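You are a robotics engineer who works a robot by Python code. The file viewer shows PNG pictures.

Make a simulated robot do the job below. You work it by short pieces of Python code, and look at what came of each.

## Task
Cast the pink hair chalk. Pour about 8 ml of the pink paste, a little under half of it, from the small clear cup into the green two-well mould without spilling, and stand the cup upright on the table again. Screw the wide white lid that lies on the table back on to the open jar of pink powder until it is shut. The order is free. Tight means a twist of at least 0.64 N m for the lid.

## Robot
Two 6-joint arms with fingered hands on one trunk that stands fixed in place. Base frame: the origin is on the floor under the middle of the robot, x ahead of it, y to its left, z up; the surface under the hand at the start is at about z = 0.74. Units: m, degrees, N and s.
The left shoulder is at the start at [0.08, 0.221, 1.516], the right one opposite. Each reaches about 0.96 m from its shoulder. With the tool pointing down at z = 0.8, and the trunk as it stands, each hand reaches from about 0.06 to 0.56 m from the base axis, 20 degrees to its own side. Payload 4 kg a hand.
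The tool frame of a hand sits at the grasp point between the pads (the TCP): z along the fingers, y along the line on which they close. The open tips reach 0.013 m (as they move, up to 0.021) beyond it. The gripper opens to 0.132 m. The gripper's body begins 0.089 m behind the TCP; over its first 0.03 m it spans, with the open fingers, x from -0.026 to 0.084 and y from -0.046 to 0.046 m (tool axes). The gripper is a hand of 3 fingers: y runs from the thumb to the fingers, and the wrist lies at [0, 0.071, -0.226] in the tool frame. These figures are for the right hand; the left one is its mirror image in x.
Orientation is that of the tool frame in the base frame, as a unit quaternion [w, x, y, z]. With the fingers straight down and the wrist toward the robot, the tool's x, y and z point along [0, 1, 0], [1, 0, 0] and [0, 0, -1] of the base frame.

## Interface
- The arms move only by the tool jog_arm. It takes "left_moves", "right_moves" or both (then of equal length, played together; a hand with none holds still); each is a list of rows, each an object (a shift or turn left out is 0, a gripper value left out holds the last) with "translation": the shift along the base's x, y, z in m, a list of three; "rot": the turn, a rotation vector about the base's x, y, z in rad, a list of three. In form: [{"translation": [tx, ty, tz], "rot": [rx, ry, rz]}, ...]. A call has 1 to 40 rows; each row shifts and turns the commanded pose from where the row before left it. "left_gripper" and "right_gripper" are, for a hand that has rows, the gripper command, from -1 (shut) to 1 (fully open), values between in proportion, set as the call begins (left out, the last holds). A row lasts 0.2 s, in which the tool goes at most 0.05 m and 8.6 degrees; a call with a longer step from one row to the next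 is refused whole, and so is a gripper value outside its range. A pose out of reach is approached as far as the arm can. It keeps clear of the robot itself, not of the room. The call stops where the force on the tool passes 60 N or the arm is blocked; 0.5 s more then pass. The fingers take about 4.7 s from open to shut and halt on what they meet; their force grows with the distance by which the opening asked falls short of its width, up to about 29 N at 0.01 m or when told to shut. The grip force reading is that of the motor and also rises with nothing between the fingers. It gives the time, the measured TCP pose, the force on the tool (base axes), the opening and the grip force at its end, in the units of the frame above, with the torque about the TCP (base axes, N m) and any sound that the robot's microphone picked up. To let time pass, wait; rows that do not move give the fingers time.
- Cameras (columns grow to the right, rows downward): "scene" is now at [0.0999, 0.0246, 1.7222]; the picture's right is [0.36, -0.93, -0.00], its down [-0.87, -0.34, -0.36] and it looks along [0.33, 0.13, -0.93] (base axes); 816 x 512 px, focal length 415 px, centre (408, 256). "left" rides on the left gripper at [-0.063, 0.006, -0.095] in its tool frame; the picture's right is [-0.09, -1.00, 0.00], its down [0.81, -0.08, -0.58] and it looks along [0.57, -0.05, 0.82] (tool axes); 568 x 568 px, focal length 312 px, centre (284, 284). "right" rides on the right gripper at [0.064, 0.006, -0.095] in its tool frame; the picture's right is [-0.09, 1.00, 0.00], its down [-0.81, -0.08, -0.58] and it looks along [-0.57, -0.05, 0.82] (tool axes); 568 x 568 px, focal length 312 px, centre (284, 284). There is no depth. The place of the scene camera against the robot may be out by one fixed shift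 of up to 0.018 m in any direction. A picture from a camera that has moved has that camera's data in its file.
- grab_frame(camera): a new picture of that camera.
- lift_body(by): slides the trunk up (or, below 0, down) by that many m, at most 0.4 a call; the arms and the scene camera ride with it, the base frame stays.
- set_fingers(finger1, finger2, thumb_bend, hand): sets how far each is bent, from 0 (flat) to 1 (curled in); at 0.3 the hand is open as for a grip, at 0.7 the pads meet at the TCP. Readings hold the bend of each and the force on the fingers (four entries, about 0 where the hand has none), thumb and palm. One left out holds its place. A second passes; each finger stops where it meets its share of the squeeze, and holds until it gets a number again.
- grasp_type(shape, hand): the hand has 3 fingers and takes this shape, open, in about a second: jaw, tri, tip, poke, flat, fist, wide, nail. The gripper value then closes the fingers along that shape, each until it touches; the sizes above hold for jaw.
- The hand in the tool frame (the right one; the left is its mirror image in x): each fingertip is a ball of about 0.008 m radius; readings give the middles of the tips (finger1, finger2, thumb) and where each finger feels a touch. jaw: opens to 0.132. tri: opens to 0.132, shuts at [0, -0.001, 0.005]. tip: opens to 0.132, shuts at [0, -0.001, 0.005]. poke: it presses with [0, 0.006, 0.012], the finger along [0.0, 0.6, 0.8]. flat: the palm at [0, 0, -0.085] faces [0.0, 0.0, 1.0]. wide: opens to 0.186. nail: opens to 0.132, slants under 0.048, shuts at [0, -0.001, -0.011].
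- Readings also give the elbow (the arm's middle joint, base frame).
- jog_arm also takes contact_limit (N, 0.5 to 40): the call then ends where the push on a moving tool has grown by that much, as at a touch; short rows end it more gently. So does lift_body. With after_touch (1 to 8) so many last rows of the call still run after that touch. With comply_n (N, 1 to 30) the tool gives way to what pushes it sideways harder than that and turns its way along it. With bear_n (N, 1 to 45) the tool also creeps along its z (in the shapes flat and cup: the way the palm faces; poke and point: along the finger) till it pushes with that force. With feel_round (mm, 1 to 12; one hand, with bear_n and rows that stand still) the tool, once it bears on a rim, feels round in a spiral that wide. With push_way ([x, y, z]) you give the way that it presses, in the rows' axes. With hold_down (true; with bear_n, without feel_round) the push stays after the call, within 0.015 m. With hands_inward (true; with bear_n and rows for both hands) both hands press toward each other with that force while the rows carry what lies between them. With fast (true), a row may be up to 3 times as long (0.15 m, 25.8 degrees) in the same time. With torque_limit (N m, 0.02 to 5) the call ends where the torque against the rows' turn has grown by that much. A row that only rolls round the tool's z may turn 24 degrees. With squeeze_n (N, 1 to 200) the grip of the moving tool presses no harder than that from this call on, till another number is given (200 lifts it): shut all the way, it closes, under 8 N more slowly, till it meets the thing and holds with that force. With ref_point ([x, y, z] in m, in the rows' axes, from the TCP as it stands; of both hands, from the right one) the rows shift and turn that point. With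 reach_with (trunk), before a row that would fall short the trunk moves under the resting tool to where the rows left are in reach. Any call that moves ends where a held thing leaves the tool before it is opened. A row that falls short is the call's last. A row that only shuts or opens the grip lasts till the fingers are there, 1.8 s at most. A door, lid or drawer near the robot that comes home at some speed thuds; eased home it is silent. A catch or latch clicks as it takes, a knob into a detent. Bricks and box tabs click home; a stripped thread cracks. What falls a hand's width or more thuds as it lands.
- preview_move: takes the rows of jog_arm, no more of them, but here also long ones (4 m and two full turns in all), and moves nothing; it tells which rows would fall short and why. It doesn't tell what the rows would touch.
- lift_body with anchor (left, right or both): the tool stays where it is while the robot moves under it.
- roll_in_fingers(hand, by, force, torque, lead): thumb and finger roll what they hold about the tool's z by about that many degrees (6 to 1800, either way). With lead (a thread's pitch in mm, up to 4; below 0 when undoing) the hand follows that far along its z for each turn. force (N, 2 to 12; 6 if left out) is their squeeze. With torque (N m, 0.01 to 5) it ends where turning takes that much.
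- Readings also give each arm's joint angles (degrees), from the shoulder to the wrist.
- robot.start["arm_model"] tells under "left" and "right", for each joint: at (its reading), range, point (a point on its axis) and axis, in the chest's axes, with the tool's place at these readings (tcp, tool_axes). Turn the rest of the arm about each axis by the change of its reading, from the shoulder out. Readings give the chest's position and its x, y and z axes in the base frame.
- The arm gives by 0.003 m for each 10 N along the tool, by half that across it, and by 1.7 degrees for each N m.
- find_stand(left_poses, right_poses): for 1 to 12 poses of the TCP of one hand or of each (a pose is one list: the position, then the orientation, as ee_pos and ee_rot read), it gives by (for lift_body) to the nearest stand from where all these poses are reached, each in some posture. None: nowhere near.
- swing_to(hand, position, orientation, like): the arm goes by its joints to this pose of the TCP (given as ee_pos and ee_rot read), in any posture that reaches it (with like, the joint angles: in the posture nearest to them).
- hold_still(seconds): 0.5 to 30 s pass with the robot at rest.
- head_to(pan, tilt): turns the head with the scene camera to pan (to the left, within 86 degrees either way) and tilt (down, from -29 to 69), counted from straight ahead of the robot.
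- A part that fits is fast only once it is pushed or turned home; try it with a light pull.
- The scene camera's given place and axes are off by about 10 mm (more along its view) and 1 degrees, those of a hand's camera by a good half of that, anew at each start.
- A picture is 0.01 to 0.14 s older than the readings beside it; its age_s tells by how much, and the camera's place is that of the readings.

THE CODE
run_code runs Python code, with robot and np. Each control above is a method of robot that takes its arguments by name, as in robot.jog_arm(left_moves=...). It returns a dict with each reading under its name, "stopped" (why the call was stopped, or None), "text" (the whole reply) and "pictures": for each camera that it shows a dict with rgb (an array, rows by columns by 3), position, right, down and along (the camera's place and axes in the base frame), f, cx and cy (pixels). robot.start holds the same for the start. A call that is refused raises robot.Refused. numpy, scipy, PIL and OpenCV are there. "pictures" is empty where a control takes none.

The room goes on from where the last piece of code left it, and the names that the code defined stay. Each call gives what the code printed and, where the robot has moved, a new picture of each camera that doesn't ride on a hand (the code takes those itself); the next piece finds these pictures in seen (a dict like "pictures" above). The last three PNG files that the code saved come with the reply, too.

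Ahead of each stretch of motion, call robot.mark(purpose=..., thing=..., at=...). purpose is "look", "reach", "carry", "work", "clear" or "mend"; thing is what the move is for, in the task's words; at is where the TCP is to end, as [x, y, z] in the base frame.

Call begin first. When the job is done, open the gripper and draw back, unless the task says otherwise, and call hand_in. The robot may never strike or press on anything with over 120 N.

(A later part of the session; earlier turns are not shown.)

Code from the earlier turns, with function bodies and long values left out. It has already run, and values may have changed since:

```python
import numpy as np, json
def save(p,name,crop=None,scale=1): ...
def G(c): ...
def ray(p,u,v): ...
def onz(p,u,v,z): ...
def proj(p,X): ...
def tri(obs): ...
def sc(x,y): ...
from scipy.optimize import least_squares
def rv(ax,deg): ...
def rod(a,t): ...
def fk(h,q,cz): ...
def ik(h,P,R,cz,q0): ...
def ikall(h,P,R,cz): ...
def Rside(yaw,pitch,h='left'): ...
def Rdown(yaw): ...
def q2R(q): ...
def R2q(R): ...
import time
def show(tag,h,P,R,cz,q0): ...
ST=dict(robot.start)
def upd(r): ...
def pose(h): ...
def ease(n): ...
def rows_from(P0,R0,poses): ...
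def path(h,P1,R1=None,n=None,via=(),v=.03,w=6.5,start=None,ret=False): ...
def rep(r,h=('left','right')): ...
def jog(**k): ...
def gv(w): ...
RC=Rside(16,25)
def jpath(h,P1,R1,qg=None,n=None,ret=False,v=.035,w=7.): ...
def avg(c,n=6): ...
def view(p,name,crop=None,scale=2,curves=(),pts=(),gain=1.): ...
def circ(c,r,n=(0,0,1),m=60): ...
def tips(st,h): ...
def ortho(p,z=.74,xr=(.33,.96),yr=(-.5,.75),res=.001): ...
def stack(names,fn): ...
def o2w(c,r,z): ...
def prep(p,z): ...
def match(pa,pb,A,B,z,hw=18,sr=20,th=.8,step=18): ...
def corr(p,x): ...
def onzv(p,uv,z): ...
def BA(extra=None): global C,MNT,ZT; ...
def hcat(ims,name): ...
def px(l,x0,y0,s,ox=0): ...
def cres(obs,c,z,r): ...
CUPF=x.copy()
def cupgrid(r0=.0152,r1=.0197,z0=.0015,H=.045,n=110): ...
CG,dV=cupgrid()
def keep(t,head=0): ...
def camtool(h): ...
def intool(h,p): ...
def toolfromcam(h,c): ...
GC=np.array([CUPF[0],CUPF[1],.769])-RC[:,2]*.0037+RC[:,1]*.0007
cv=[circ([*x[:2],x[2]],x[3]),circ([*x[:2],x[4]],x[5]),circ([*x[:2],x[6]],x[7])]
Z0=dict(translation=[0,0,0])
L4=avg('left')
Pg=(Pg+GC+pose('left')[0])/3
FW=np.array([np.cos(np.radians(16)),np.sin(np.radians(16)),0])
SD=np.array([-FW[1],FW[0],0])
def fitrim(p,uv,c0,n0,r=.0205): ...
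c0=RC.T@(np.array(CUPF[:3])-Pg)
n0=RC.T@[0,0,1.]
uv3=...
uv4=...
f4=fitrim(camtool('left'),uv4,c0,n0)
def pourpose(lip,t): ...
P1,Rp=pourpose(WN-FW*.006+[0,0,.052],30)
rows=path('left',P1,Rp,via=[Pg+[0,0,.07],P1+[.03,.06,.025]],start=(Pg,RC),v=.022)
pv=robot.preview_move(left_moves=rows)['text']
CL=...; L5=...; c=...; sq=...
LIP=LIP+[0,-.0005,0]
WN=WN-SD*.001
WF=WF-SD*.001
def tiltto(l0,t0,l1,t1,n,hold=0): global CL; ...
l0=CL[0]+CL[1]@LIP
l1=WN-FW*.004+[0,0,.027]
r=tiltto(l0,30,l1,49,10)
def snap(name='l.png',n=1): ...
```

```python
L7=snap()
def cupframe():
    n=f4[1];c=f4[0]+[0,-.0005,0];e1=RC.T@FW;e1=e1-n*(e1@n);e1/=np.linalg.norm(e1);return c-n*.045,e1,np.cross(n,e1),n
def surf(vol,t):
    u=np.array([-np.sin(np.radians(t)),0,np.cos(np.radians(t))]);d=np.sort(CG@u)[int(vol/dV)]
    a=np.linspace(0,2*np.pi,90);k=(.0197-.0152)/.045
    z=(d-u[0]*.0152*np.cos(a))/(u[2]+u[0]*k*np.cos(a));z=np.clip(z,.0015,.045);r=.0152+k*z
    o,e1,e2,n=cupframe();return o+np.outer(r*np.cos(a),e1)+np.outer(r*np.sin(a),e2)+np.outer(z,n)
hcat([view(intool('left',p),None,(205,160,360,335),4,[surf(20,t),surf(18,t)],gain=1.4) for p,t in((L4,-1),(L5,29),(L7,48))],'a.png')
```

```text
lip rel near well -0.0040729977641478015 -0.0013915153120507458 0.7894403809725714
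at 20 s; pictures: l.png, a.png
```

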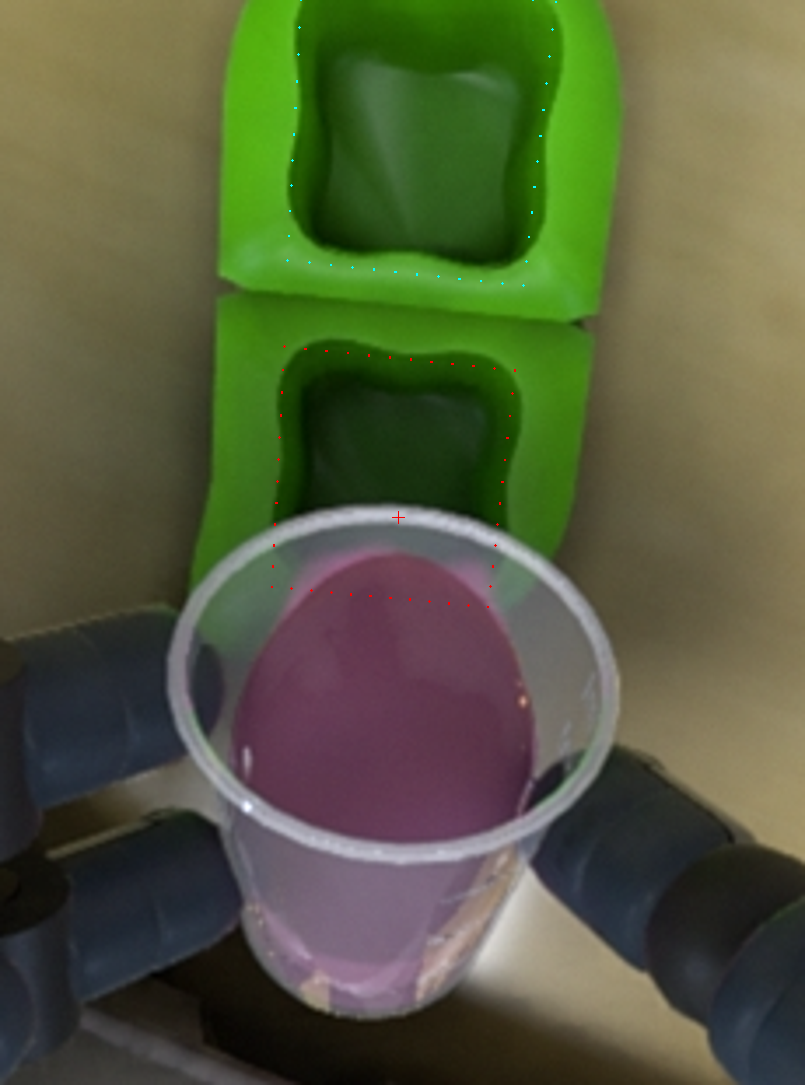

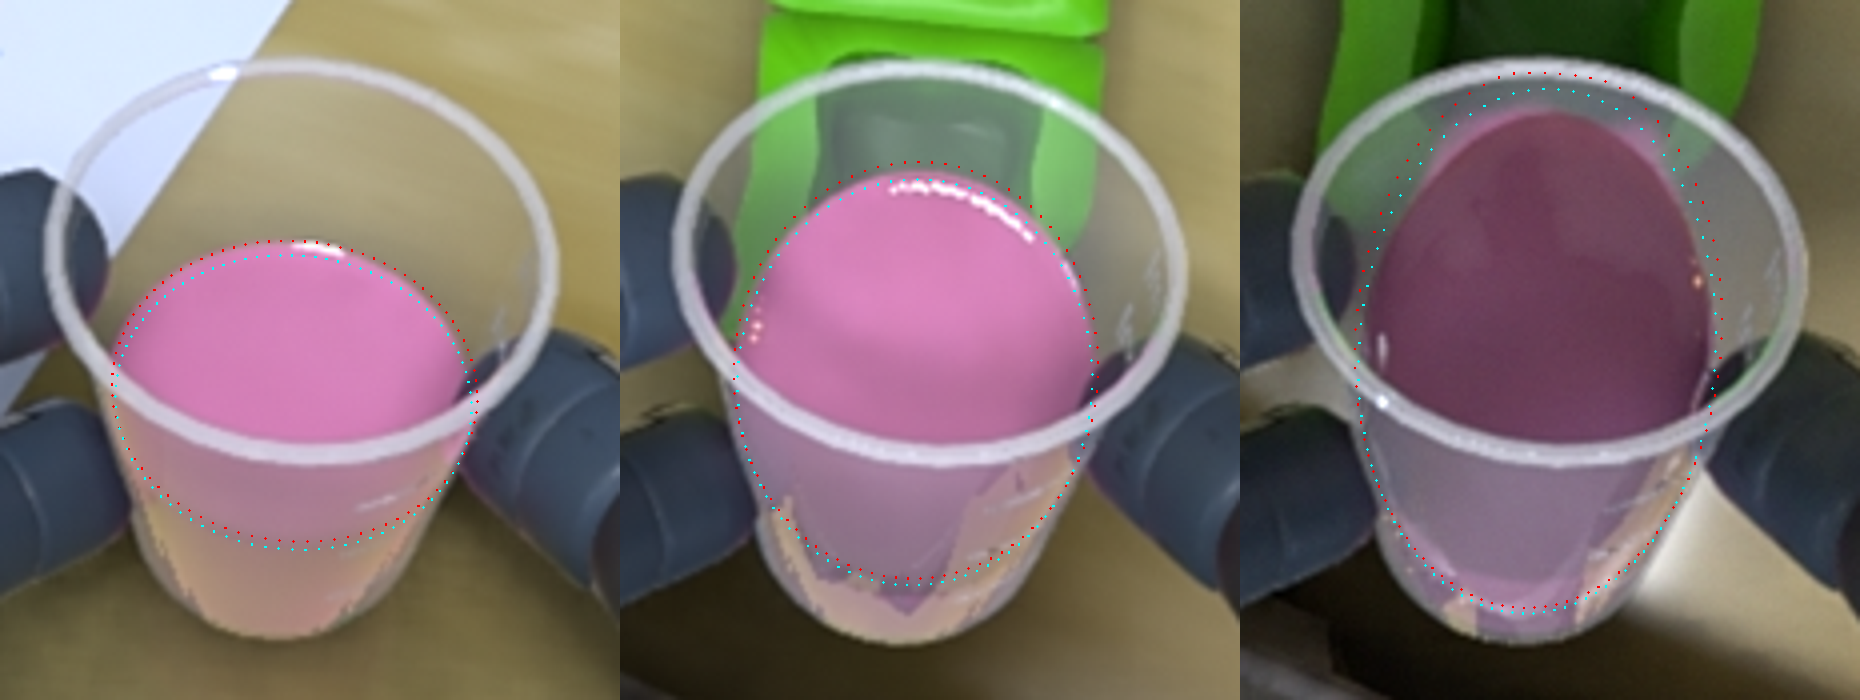

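```python
l2=WN-FW*.002+[0,0,.023]
r=tiltto(l1,49,l2,56,8);rep(r,'left')
L8=snap('a.png')
time.sleep(.8)
L9=snap('b.png')
```

```text
t 21.6 stopped None chest [0.0019, 0.0003, 1.2804]
left {'ee_pos': [0.5217, 0.1039, 0.8009], 'ee_rot': [0.078, -0.138, 0.987, 0.012], 'ft_force': [-0.4, 0.2, 0.0], 'torque': [0.03, -0.01, -0.01], 'grip_width': 0.0302, 'grasp_force': 4.8, 'shape': 'jaw', 'bend': [0.59, 0.61, 0.62], 'finger forces': [3.4, 2.4, 0.1, 0.1, 5.7, 0.0], 'fingertips': [[-0.0129, 0.0265, 0.0056], [0.012, 0.0227, 0.0051], [-0.0005, -0.0237, 0.0033]], 'touch': [[-0.0109, 0.0194, 0.0051], [0.0104, 0.0164, 0.0061], [-0.0008, -0.0168, 0.0062]], 'joint angles': [-8.6, 4.3, 0.0, 111.5, 32.2, -89.4, 118.6], 'elbow': [0.1452, 0.2121, 0.9114]}
{"left joints allow a turn about the tool's z of": [40.0, -50.0]}
lip rel near well -0.0014307152388621173 -0.002210990131382389 0.7873592010738522
lip rel near well -0.001429726463815203 -0.0023071673978348473 0.7874557955277325
at 23 s; pictures: scene, a.png, b.png
```

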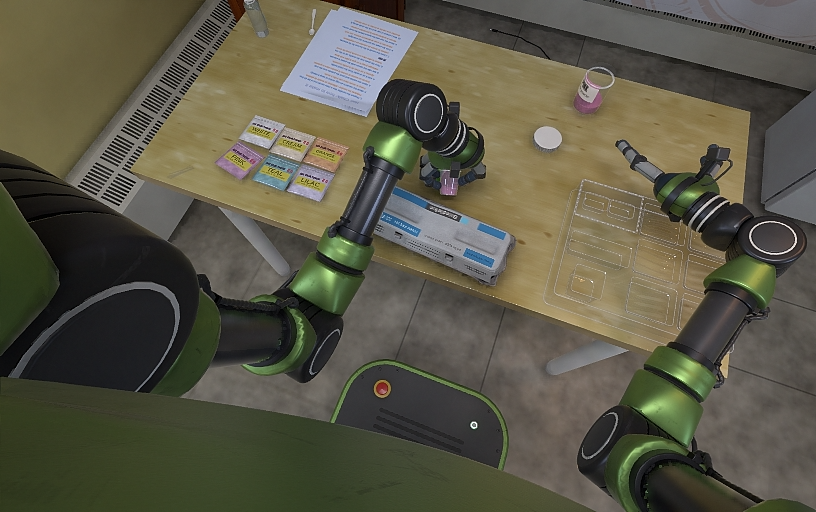

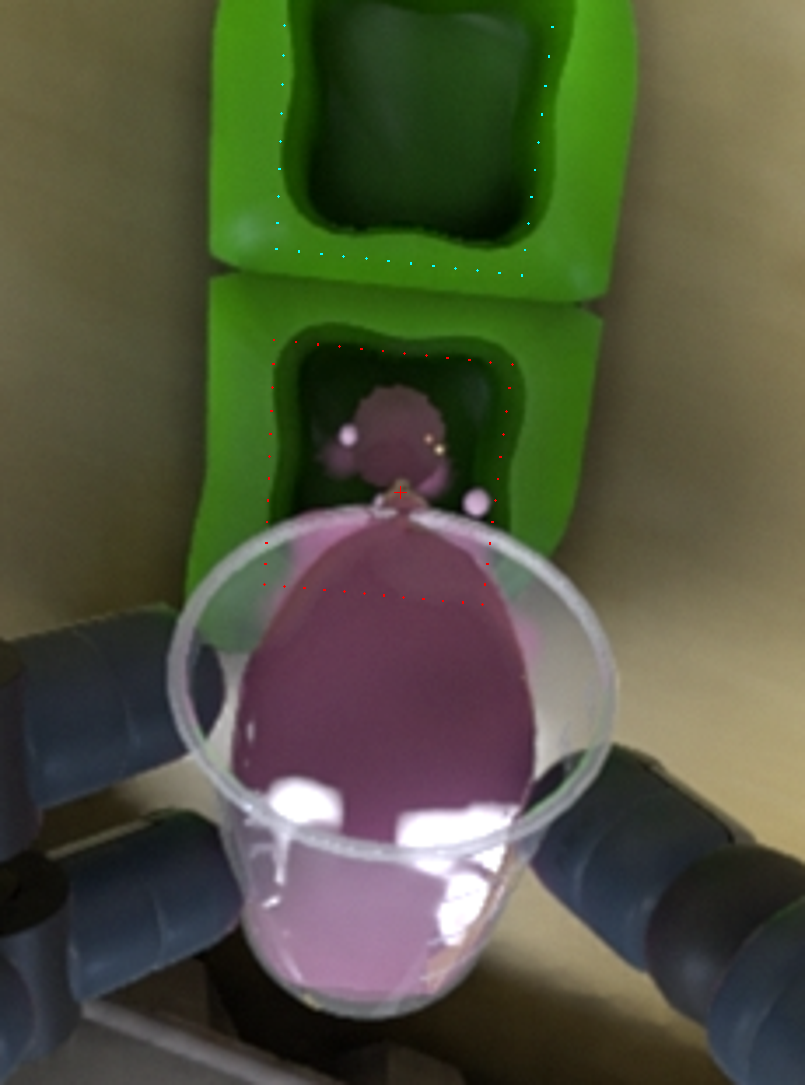

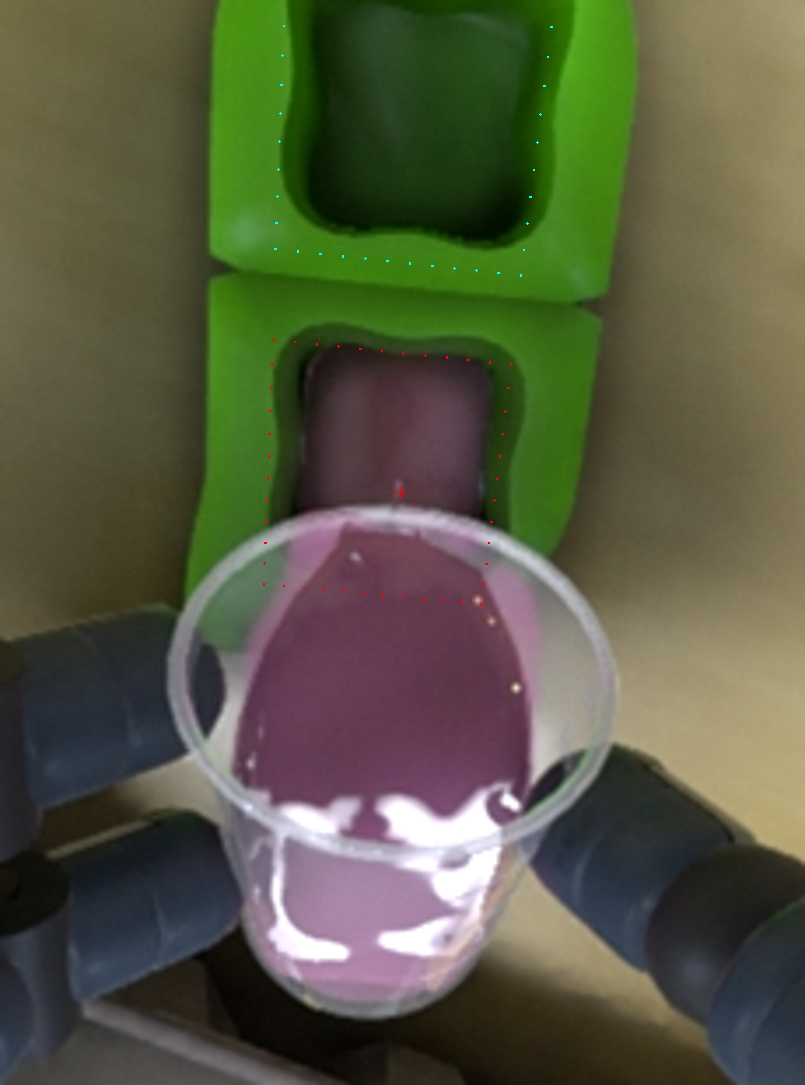

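```python
L10=snap('b.png',4)
hcat([view(intool('left',p),None,(205,160,360,335),4,gain=g) for p,g in((L4,1.3),(L7,1.8),(L10,1.8))],'a.png')
view(L10,'c.png',(220,100,350,200),8,gain=2.6)
```

```text
lip rel near well -0.001429726463815203 -0.0023071673978348473 0.7874557955277325
at 24 s; pictures: b.png, a.png, c.png
```

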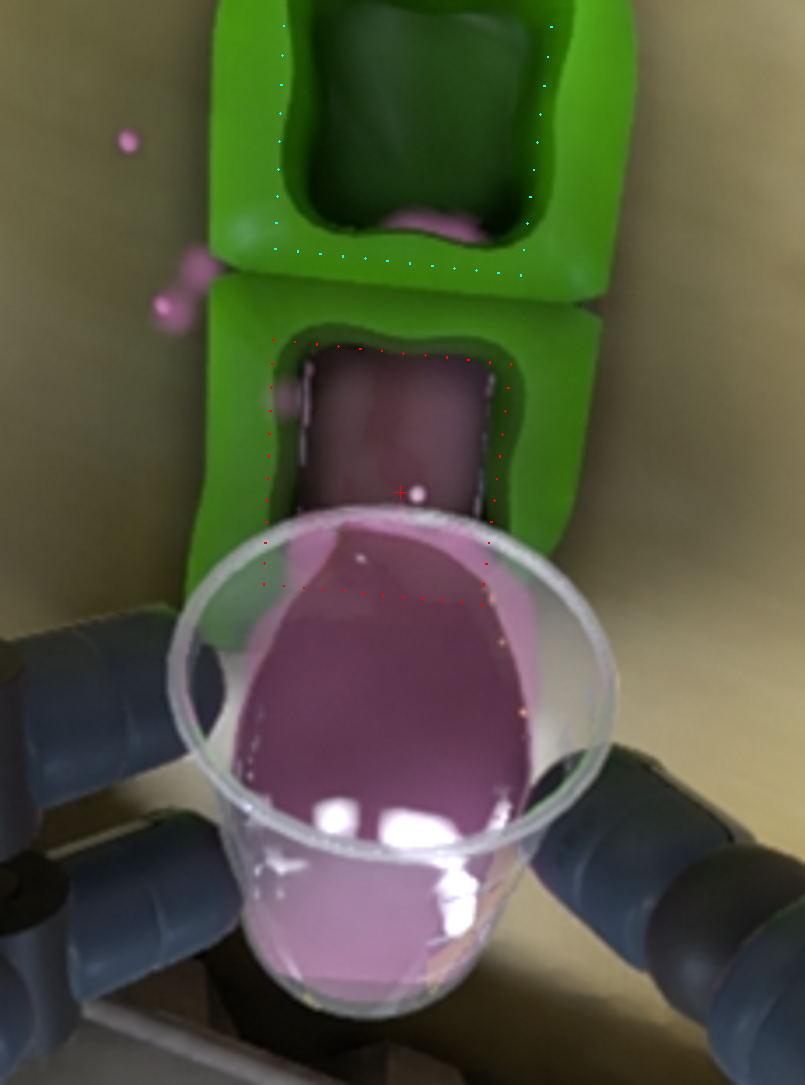

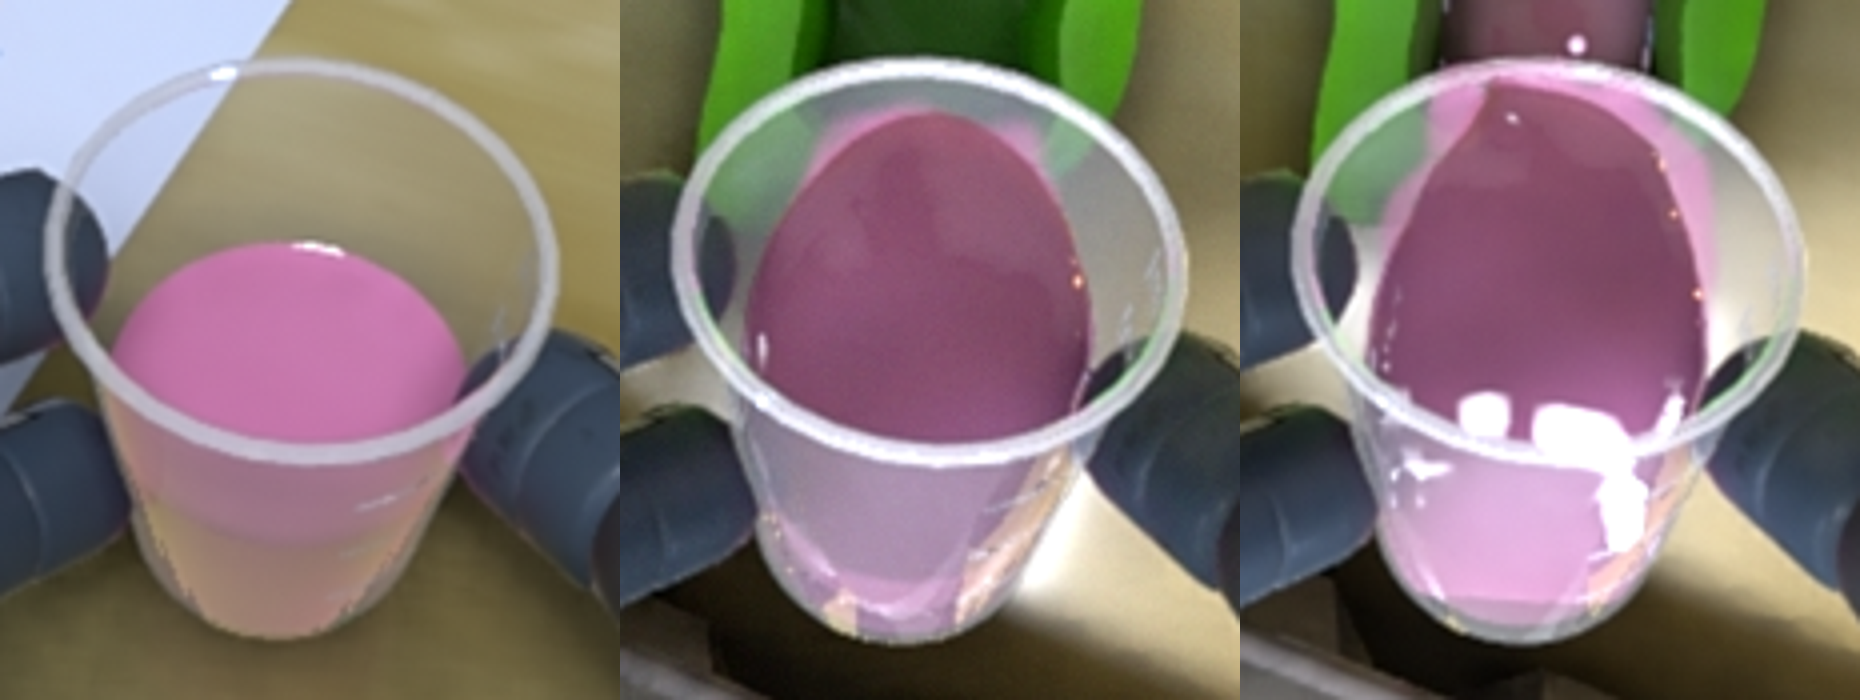

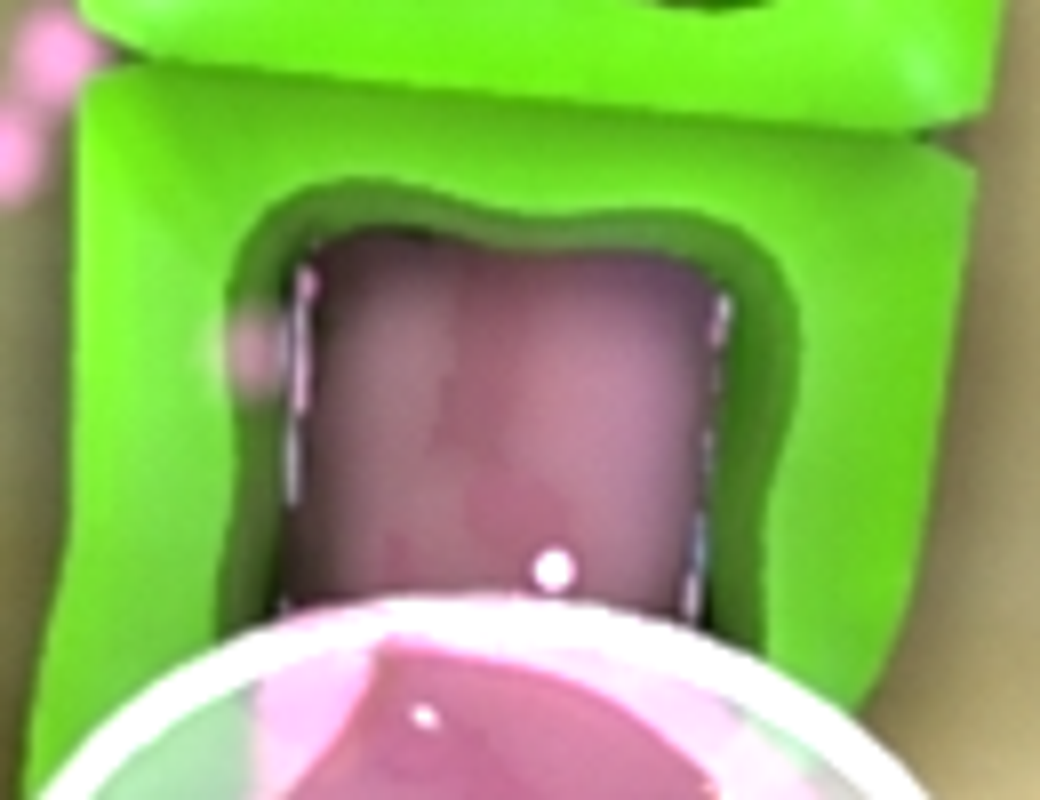

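```python
L11=avg('left',4)
view(L11,'a.png',None,2,gain=1.8)
view(L11,'b.png',(190,0,370,130),7,gain=2.4)
S3=avg('scene',4);view(S3,'c.png',(400,130,510,220),9,gain=1.3)
```

```text
at 24 s; pictures: a.png, b.png, c.png
```

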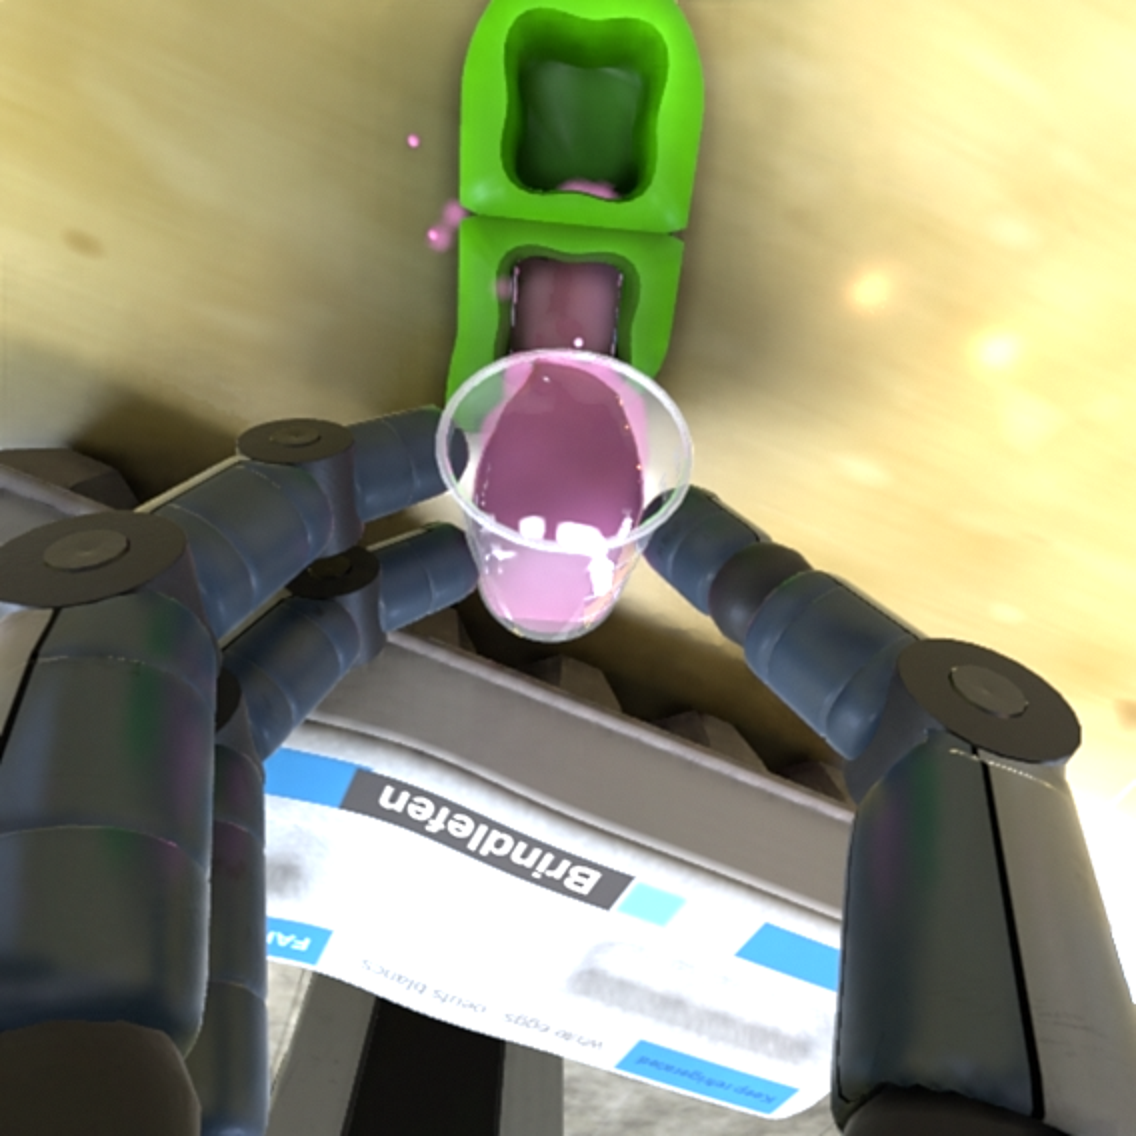

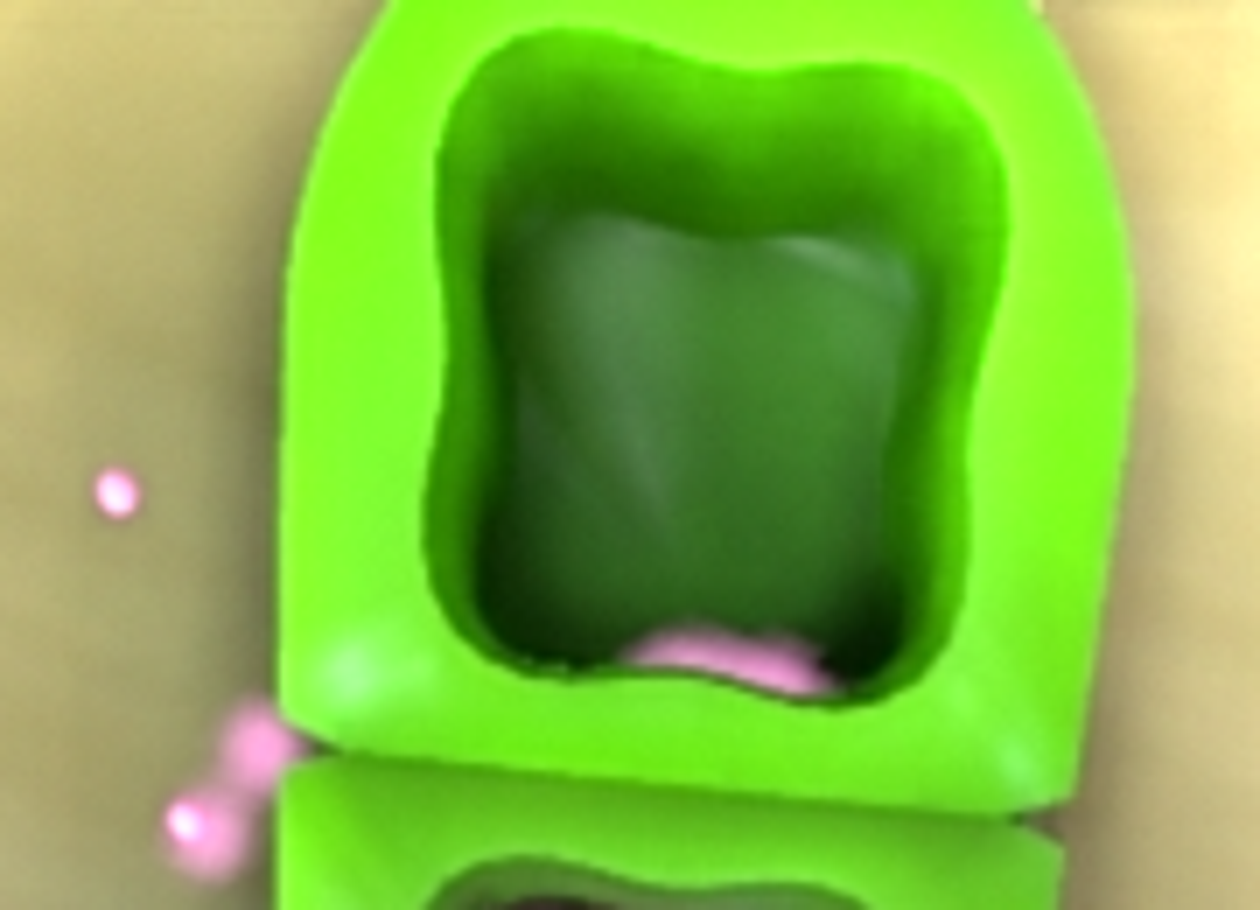

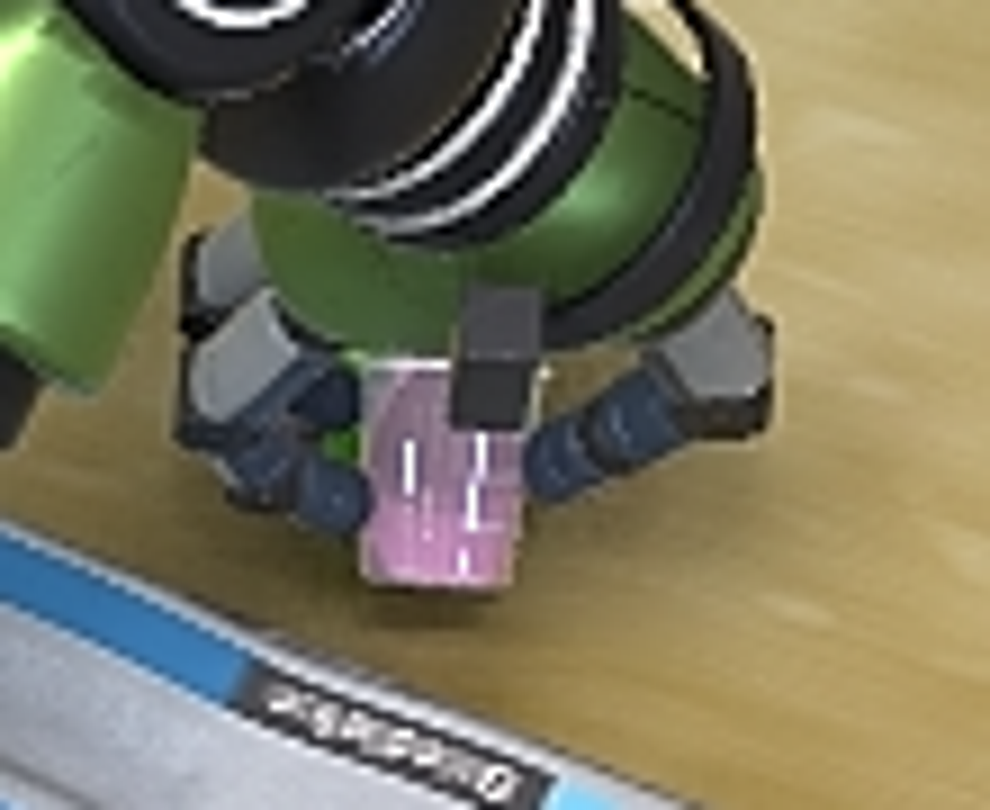

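```python
c5=corr(L5,MNT['l']);c7=corr(L7,MNT['l']);c11=corr(L11,MNT['l'])
print('groove L',tri([(c5,110+404/3,40+368/3),(c7,170+240/3.5,30+290/3.5),(c11,170+235/3.5,30+272/3.5)]))
print('groove R',tri([(c5,110+637/3,40+388/3),(c7,170+572/3.5,30+322/3.5),(c11,170+580/3.5,30+303/3.5)]))
print('far well near edge',tri([(c5,110+522/3,40+347/3),(c7,170+415/3.5,30+253/3.5),(c11,190+690/7,675/7),(C['L1'],325+288/8,500+477/8)]))
print('far well far edge',tri([(c5,110+535/3,40+197/3),(c11,190+740/7,70/7),(C['L1'],325+275/8,500+197/8)]))
o,e1,e2,n=cupframe();ct=camtool('left')
def onplane(u,v,z0):
    a,d=ray(ct,u,v);X=a+d*((o+n*z0-a)@n)/(d@n);return np.array([(X-o)@e1,(X-o)@e2,z0])
def onwall(u,v,r0=.0147,r1=.0192):
    a,d=ray(ct,u,v);ts=np.linspace(.17,.07,4001);X=a+np.outer(ts,d)-o;Y=np.c_[X@e1,X@e2,X@n];g=np.hypot(Y[:,0],Y[:,1])-(r0+(r1-r0)*Y[:,2]/.045)
    return Y[np.argmax(g<0)]
for z0 in(.001,.002,.003): print('floor line',onplane(205+275/4,160+600/4,z0))
print('base edge',onplane(205+280/4,160+645/4,0))
print('upright',[onwall(205+u/4,160+v/4) for u,v in((290,242),(200,260),(390,272),(150,298),(440,320))])
print('48',[onwall(205+(u-620)/4,160+v/4) for u,v in((930,112),(850,138),(1000,142),(800,192),(1050,205),(765,252),(1080,275))])
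print('55',[onwall(205+(u-1240)/4,160+v/4) for u,v in((1545,86),(1470,135),(1620,118),(1425,185),(1670,200),(1385,265),(1695,280))])
```

```text
groove L (array([0.5658, 0.1406, 0.7558]), [array([1.7, 0.4]), array([-0. , -0.2]), array([-2.3, -0.3])])
groove R (array([0.5779, 0.1   , 0.7563]), [array([-0.2,  0.1]), array([ 1.2, -0.4]), array([-1. ,  0.2])])
far well near edge (array([0.5757, 0.1217, 0.7619]), [array([ 1.2, -1. ]), array([-1. ,  1.4]), array([-3. ,  3.2]), array([ 0.8, -1.6])])
far well far edge (array([0.6011, 0.129 , 0.7632]), [array([ 0.7, -1.1]), array([-3.4,  4.8]), array([ 0.7, -1. ])])
floor line [-0.0126  0.0003  0.001 ]
floor line [-0.0131  0.0003  0.002 ]
floor line [-0.0135  0.0004  0.003 ]
base edge [-0.0174 -0.0005  0.    ]
upright [array([0.0171, 0.0015, 0.0249]), array([0.0136, 0.0105, 0.0251]), array([ 0.0146, -0.009 ,  0.0244]), array([0.0083, 0.015 , 0.0251]), array([ 0.0094, -0.0142,  0.0238])]
48 [array([0.0188, 0.0006, 0.0412]), array([0.0168, 0.0079, 0.0391]), array([ 0.0176, -0.0061,  0.0394]), array([0.0134, 0.0123, 0.035 ]), array([ 0.0141, -0.0115,  0.0352]), array([0.0091, 0.0153, 0.0311]), array([ 0.0095, -0.015 ,  0.031 ])]
55 [array([0.019 , 0.0013, 0.0441]), array([0.0169, 0.0079, 0.0394]), array([ 0.018 , -0.0058,  0.042 ]), array([0.0139, 0.0119, 0.0355]), array([ 0.0143, -0.0114,  0.0358]), array([0.0087, 0.0154, 0.0296]), array([ 0.0097, -0.0148,  0.0298])]
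at 24 s; pictures: none, as the robot has not moved
```

```python
CG,dV=cupgrid(.0147,.0192,.002)
def volp(z0,k): return (CG[:,2]<z0+k*CG[:,0]).sum()*dV
print(volp(.0245,0),volp(.0211,1.06),volp(.0168,1.40),[(t+1.5,round(volp(.0437-.0192*np.tan(np.radians(t)),np.tan(np.radians(t))),1)) for t in np.arange(54.5,67,2)])
l3=WN-FW*.002+[0,0,.015]
r=tiltto(l2,56,l3,61,8);rep(r,'left')
L12=G('left');time.sleep(.8);L13=G('left')
hcat([view(p,None,(150,0,420,340),3,gain=1.8) for p in(L12,L13)],'a.png')
```

```text
18.33692325598556 15.951196176140728 12.899732182690517 [(np.float64(56.0), np.float64(12.9)), (np.float64(58.0), np.float64(11.6)), (np.float64(60.0), np.float64(10.3)), (np.float64(62.0), np.float64(9.1)), (np.float64(64.0), np.float64(7.9)), (np.float64(66.0), np.float64(6.8)), (np.float64(68.0), np.float64(5.8))]
t 25.8 stopped None chest [0.002, 0.0003, 1.2804]
left {'ee_pos': [0.523, 0.1049, 0.7945], 'ee_rot': [0.037, -0.139, 0.99, 0.005], 'ft_force': [-0.1, 0.0, -1.1], 'torque': [-0.03, 0.01, 0.01], 'grip_width': 0.0301, 'grasp_force': 5.2, 'shape': 'jaw', 'bend': [0.59, 0.61, 0.62], 'finger forces': [3.6, 1.8, 0.1, 0.0, 5.5, 0.0], 'fingertips': [[-0.0129, 0.0265, 0.0056], [0.012, 0.0227, 0.0051], [-0.0005, -0.0237, 0.0033]], 'touch': [[-0.0117, 0.0198, 0.0035], [0.0097, 0.0166, 0.0066], [-0.0014, -0.0163, 0.0057]], 'joint angles': [-7.3, 6.7, 0.0, 107.9, 34.7, -92.2, 120.1], 'elbow': [0.1596, 0.2113, 0.9109]}
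{"left joints allow a turn about the tool's z of": [30.0, -50.0]}
at 26 s; pictures: scene, a.png
```

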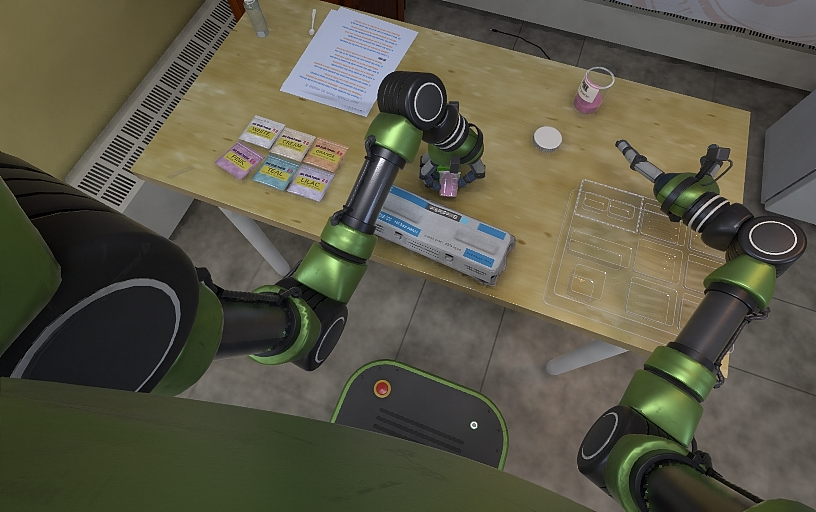

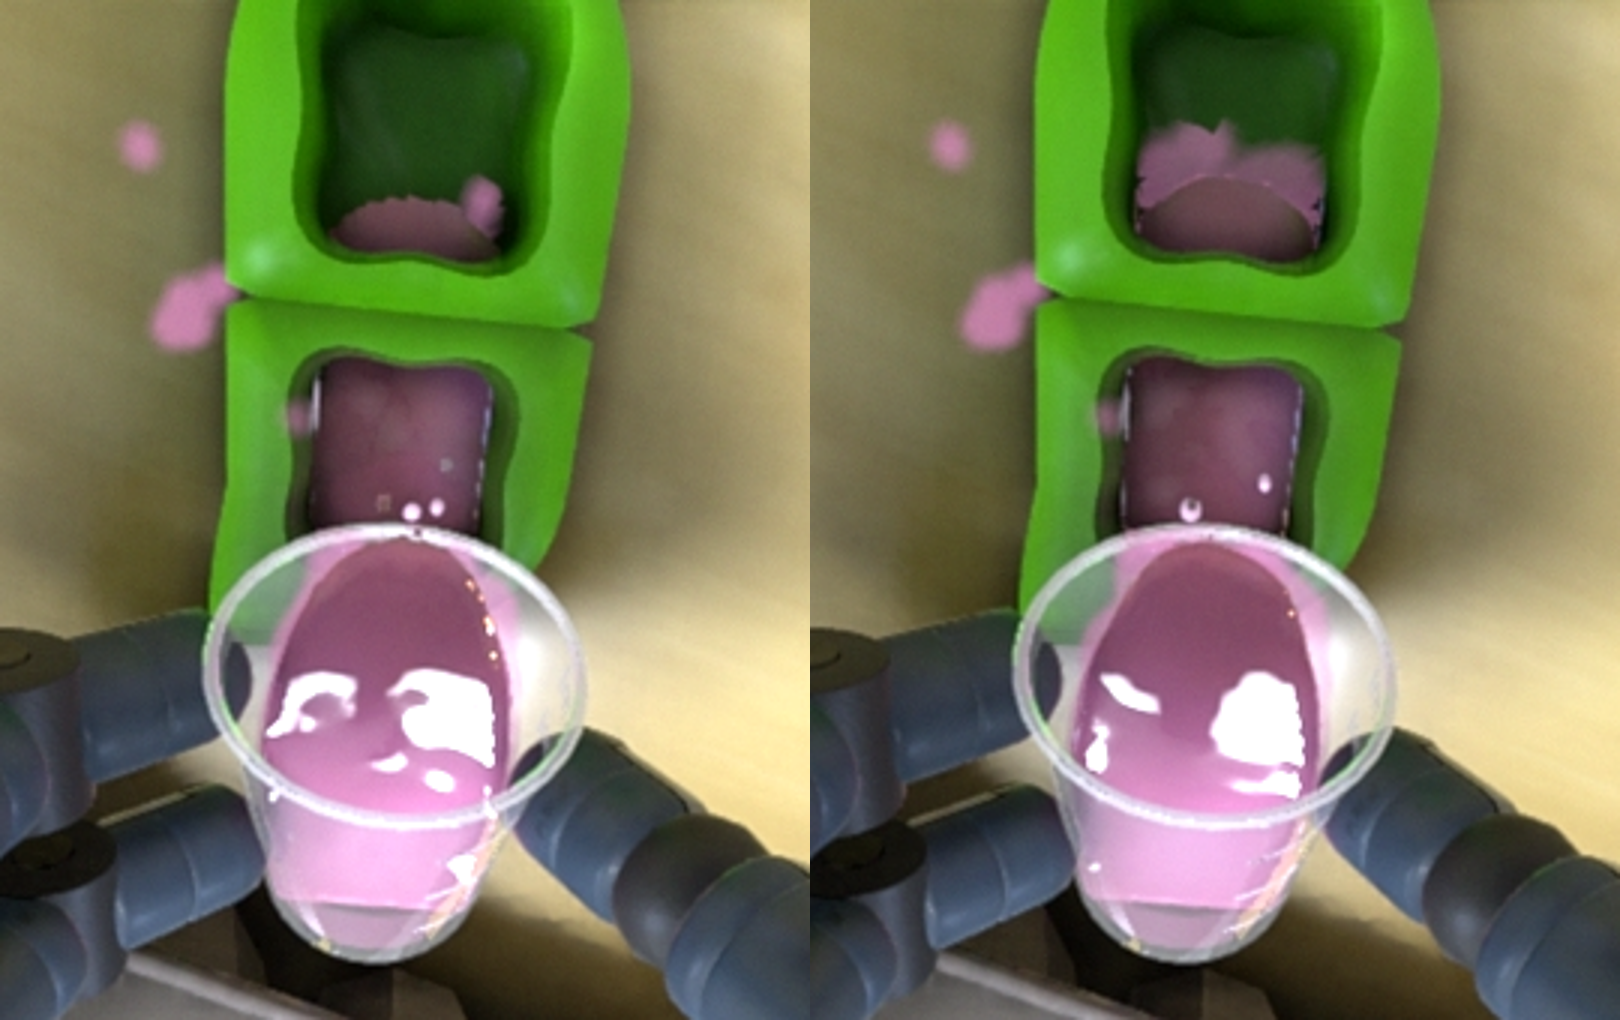

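```python
L14=G('left')
r=tiltto(l3,61,l3,63,3,hold=5);rep(r,'left')
L15=G('left')
l4=WN-FW*.002+[0,0,.050]
r=tiltto(l3,63,l4,30,10);rep(r,'left')
time.sleep(.5)
L16=avg('left',3)
hcat([view(p,None,(150,0,420,340),3,gain=1.8) for p in(L14,L15)],'a.png')
hcat([view(intool('left',p),None,(190,70,380,335),4,gain=1.3) for p in(L5,L16)],'b.png')
```

```text
t 27.9 stopped None chest [0.002, 0.0002, 1.2804]
left {'ee_pos': [0.523, 0.1057, 0.7954], 'ee_rot': [0.016, -0.139, 0.99, 0.004], 'ft_force': [0.0, 0.4, -1.0], 'mean force': [-0.47, -0.2, 0.03], 'torque': [-0.03, 0.02, -0.01], 'grip_width': 0.0301, 'grasp_force': 5.2, 'shape': 'jaw', 'bend': [0.59, 0.61, 0.62], 'finger forces': [3.6, 1.8, 0.1, 0.0, 5.5, 0.0], 'fingertips': [[-0.0129, 0.0265, 0.0056], [0.012, 0.0227, 0.0051], [-0.0005, -0.0237, 0.0033]], 'touch': [[-0.011, 0.0198, 0.0041], [0.0092, 0.0168, 0.0062], [-0.0009, -0.0155, 0.006]], 'joint angles': [-6.9, 8.2, 0.0, 106.5, 35.6, -94.2, 121.3], 'elbow': [0.1684, 0.2089, 0.9133]}
{"left joints allow a turn about the tool's z of": [30.0, -50.0]}
t 30.3 stopped None chest [0.0011, -0.0009, 1.2803]
left {'ee_pos': [0.5195, 0.1035, 0.8125], 'ee_rot': [0.299, -0.132, 0.944, 0.043], 'ft_force': [0.3, -0.7, -0.2], 'torque': [-0.01, 0.02, 0.01], 'grip_width': 0.0301, 'grasp_force': 5.2, 'shape': 'jaw', 'bend': [0.59, 0.61, 0.62], 'finger forces': [3.7, 1.9, 0.1, 0.1, 5.6, 0.0], 'fingertips': [[-0.0129, 0.0265, 0.0056], [0.012, 0.0227, 0.0051], [-0.0005, -0.0237, 0.0033]], 'touch': [[-0.0111, 0.0201, 0.0043], [0.0097, 0.0174, 0.0069], [-0.0007, -0.0162, 0.0054]], 'joint angles': [-16.1, -9.6, 0.0, 121.8, 20.0, -64.7, 108.3], 'elbow': [0.0545, 0.2279, 0.9022]}
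{"left joints allow a turn about the tool's z of": [70.0, -40.0]}
at 31 s; pictures: scene, a.png, b.png
```

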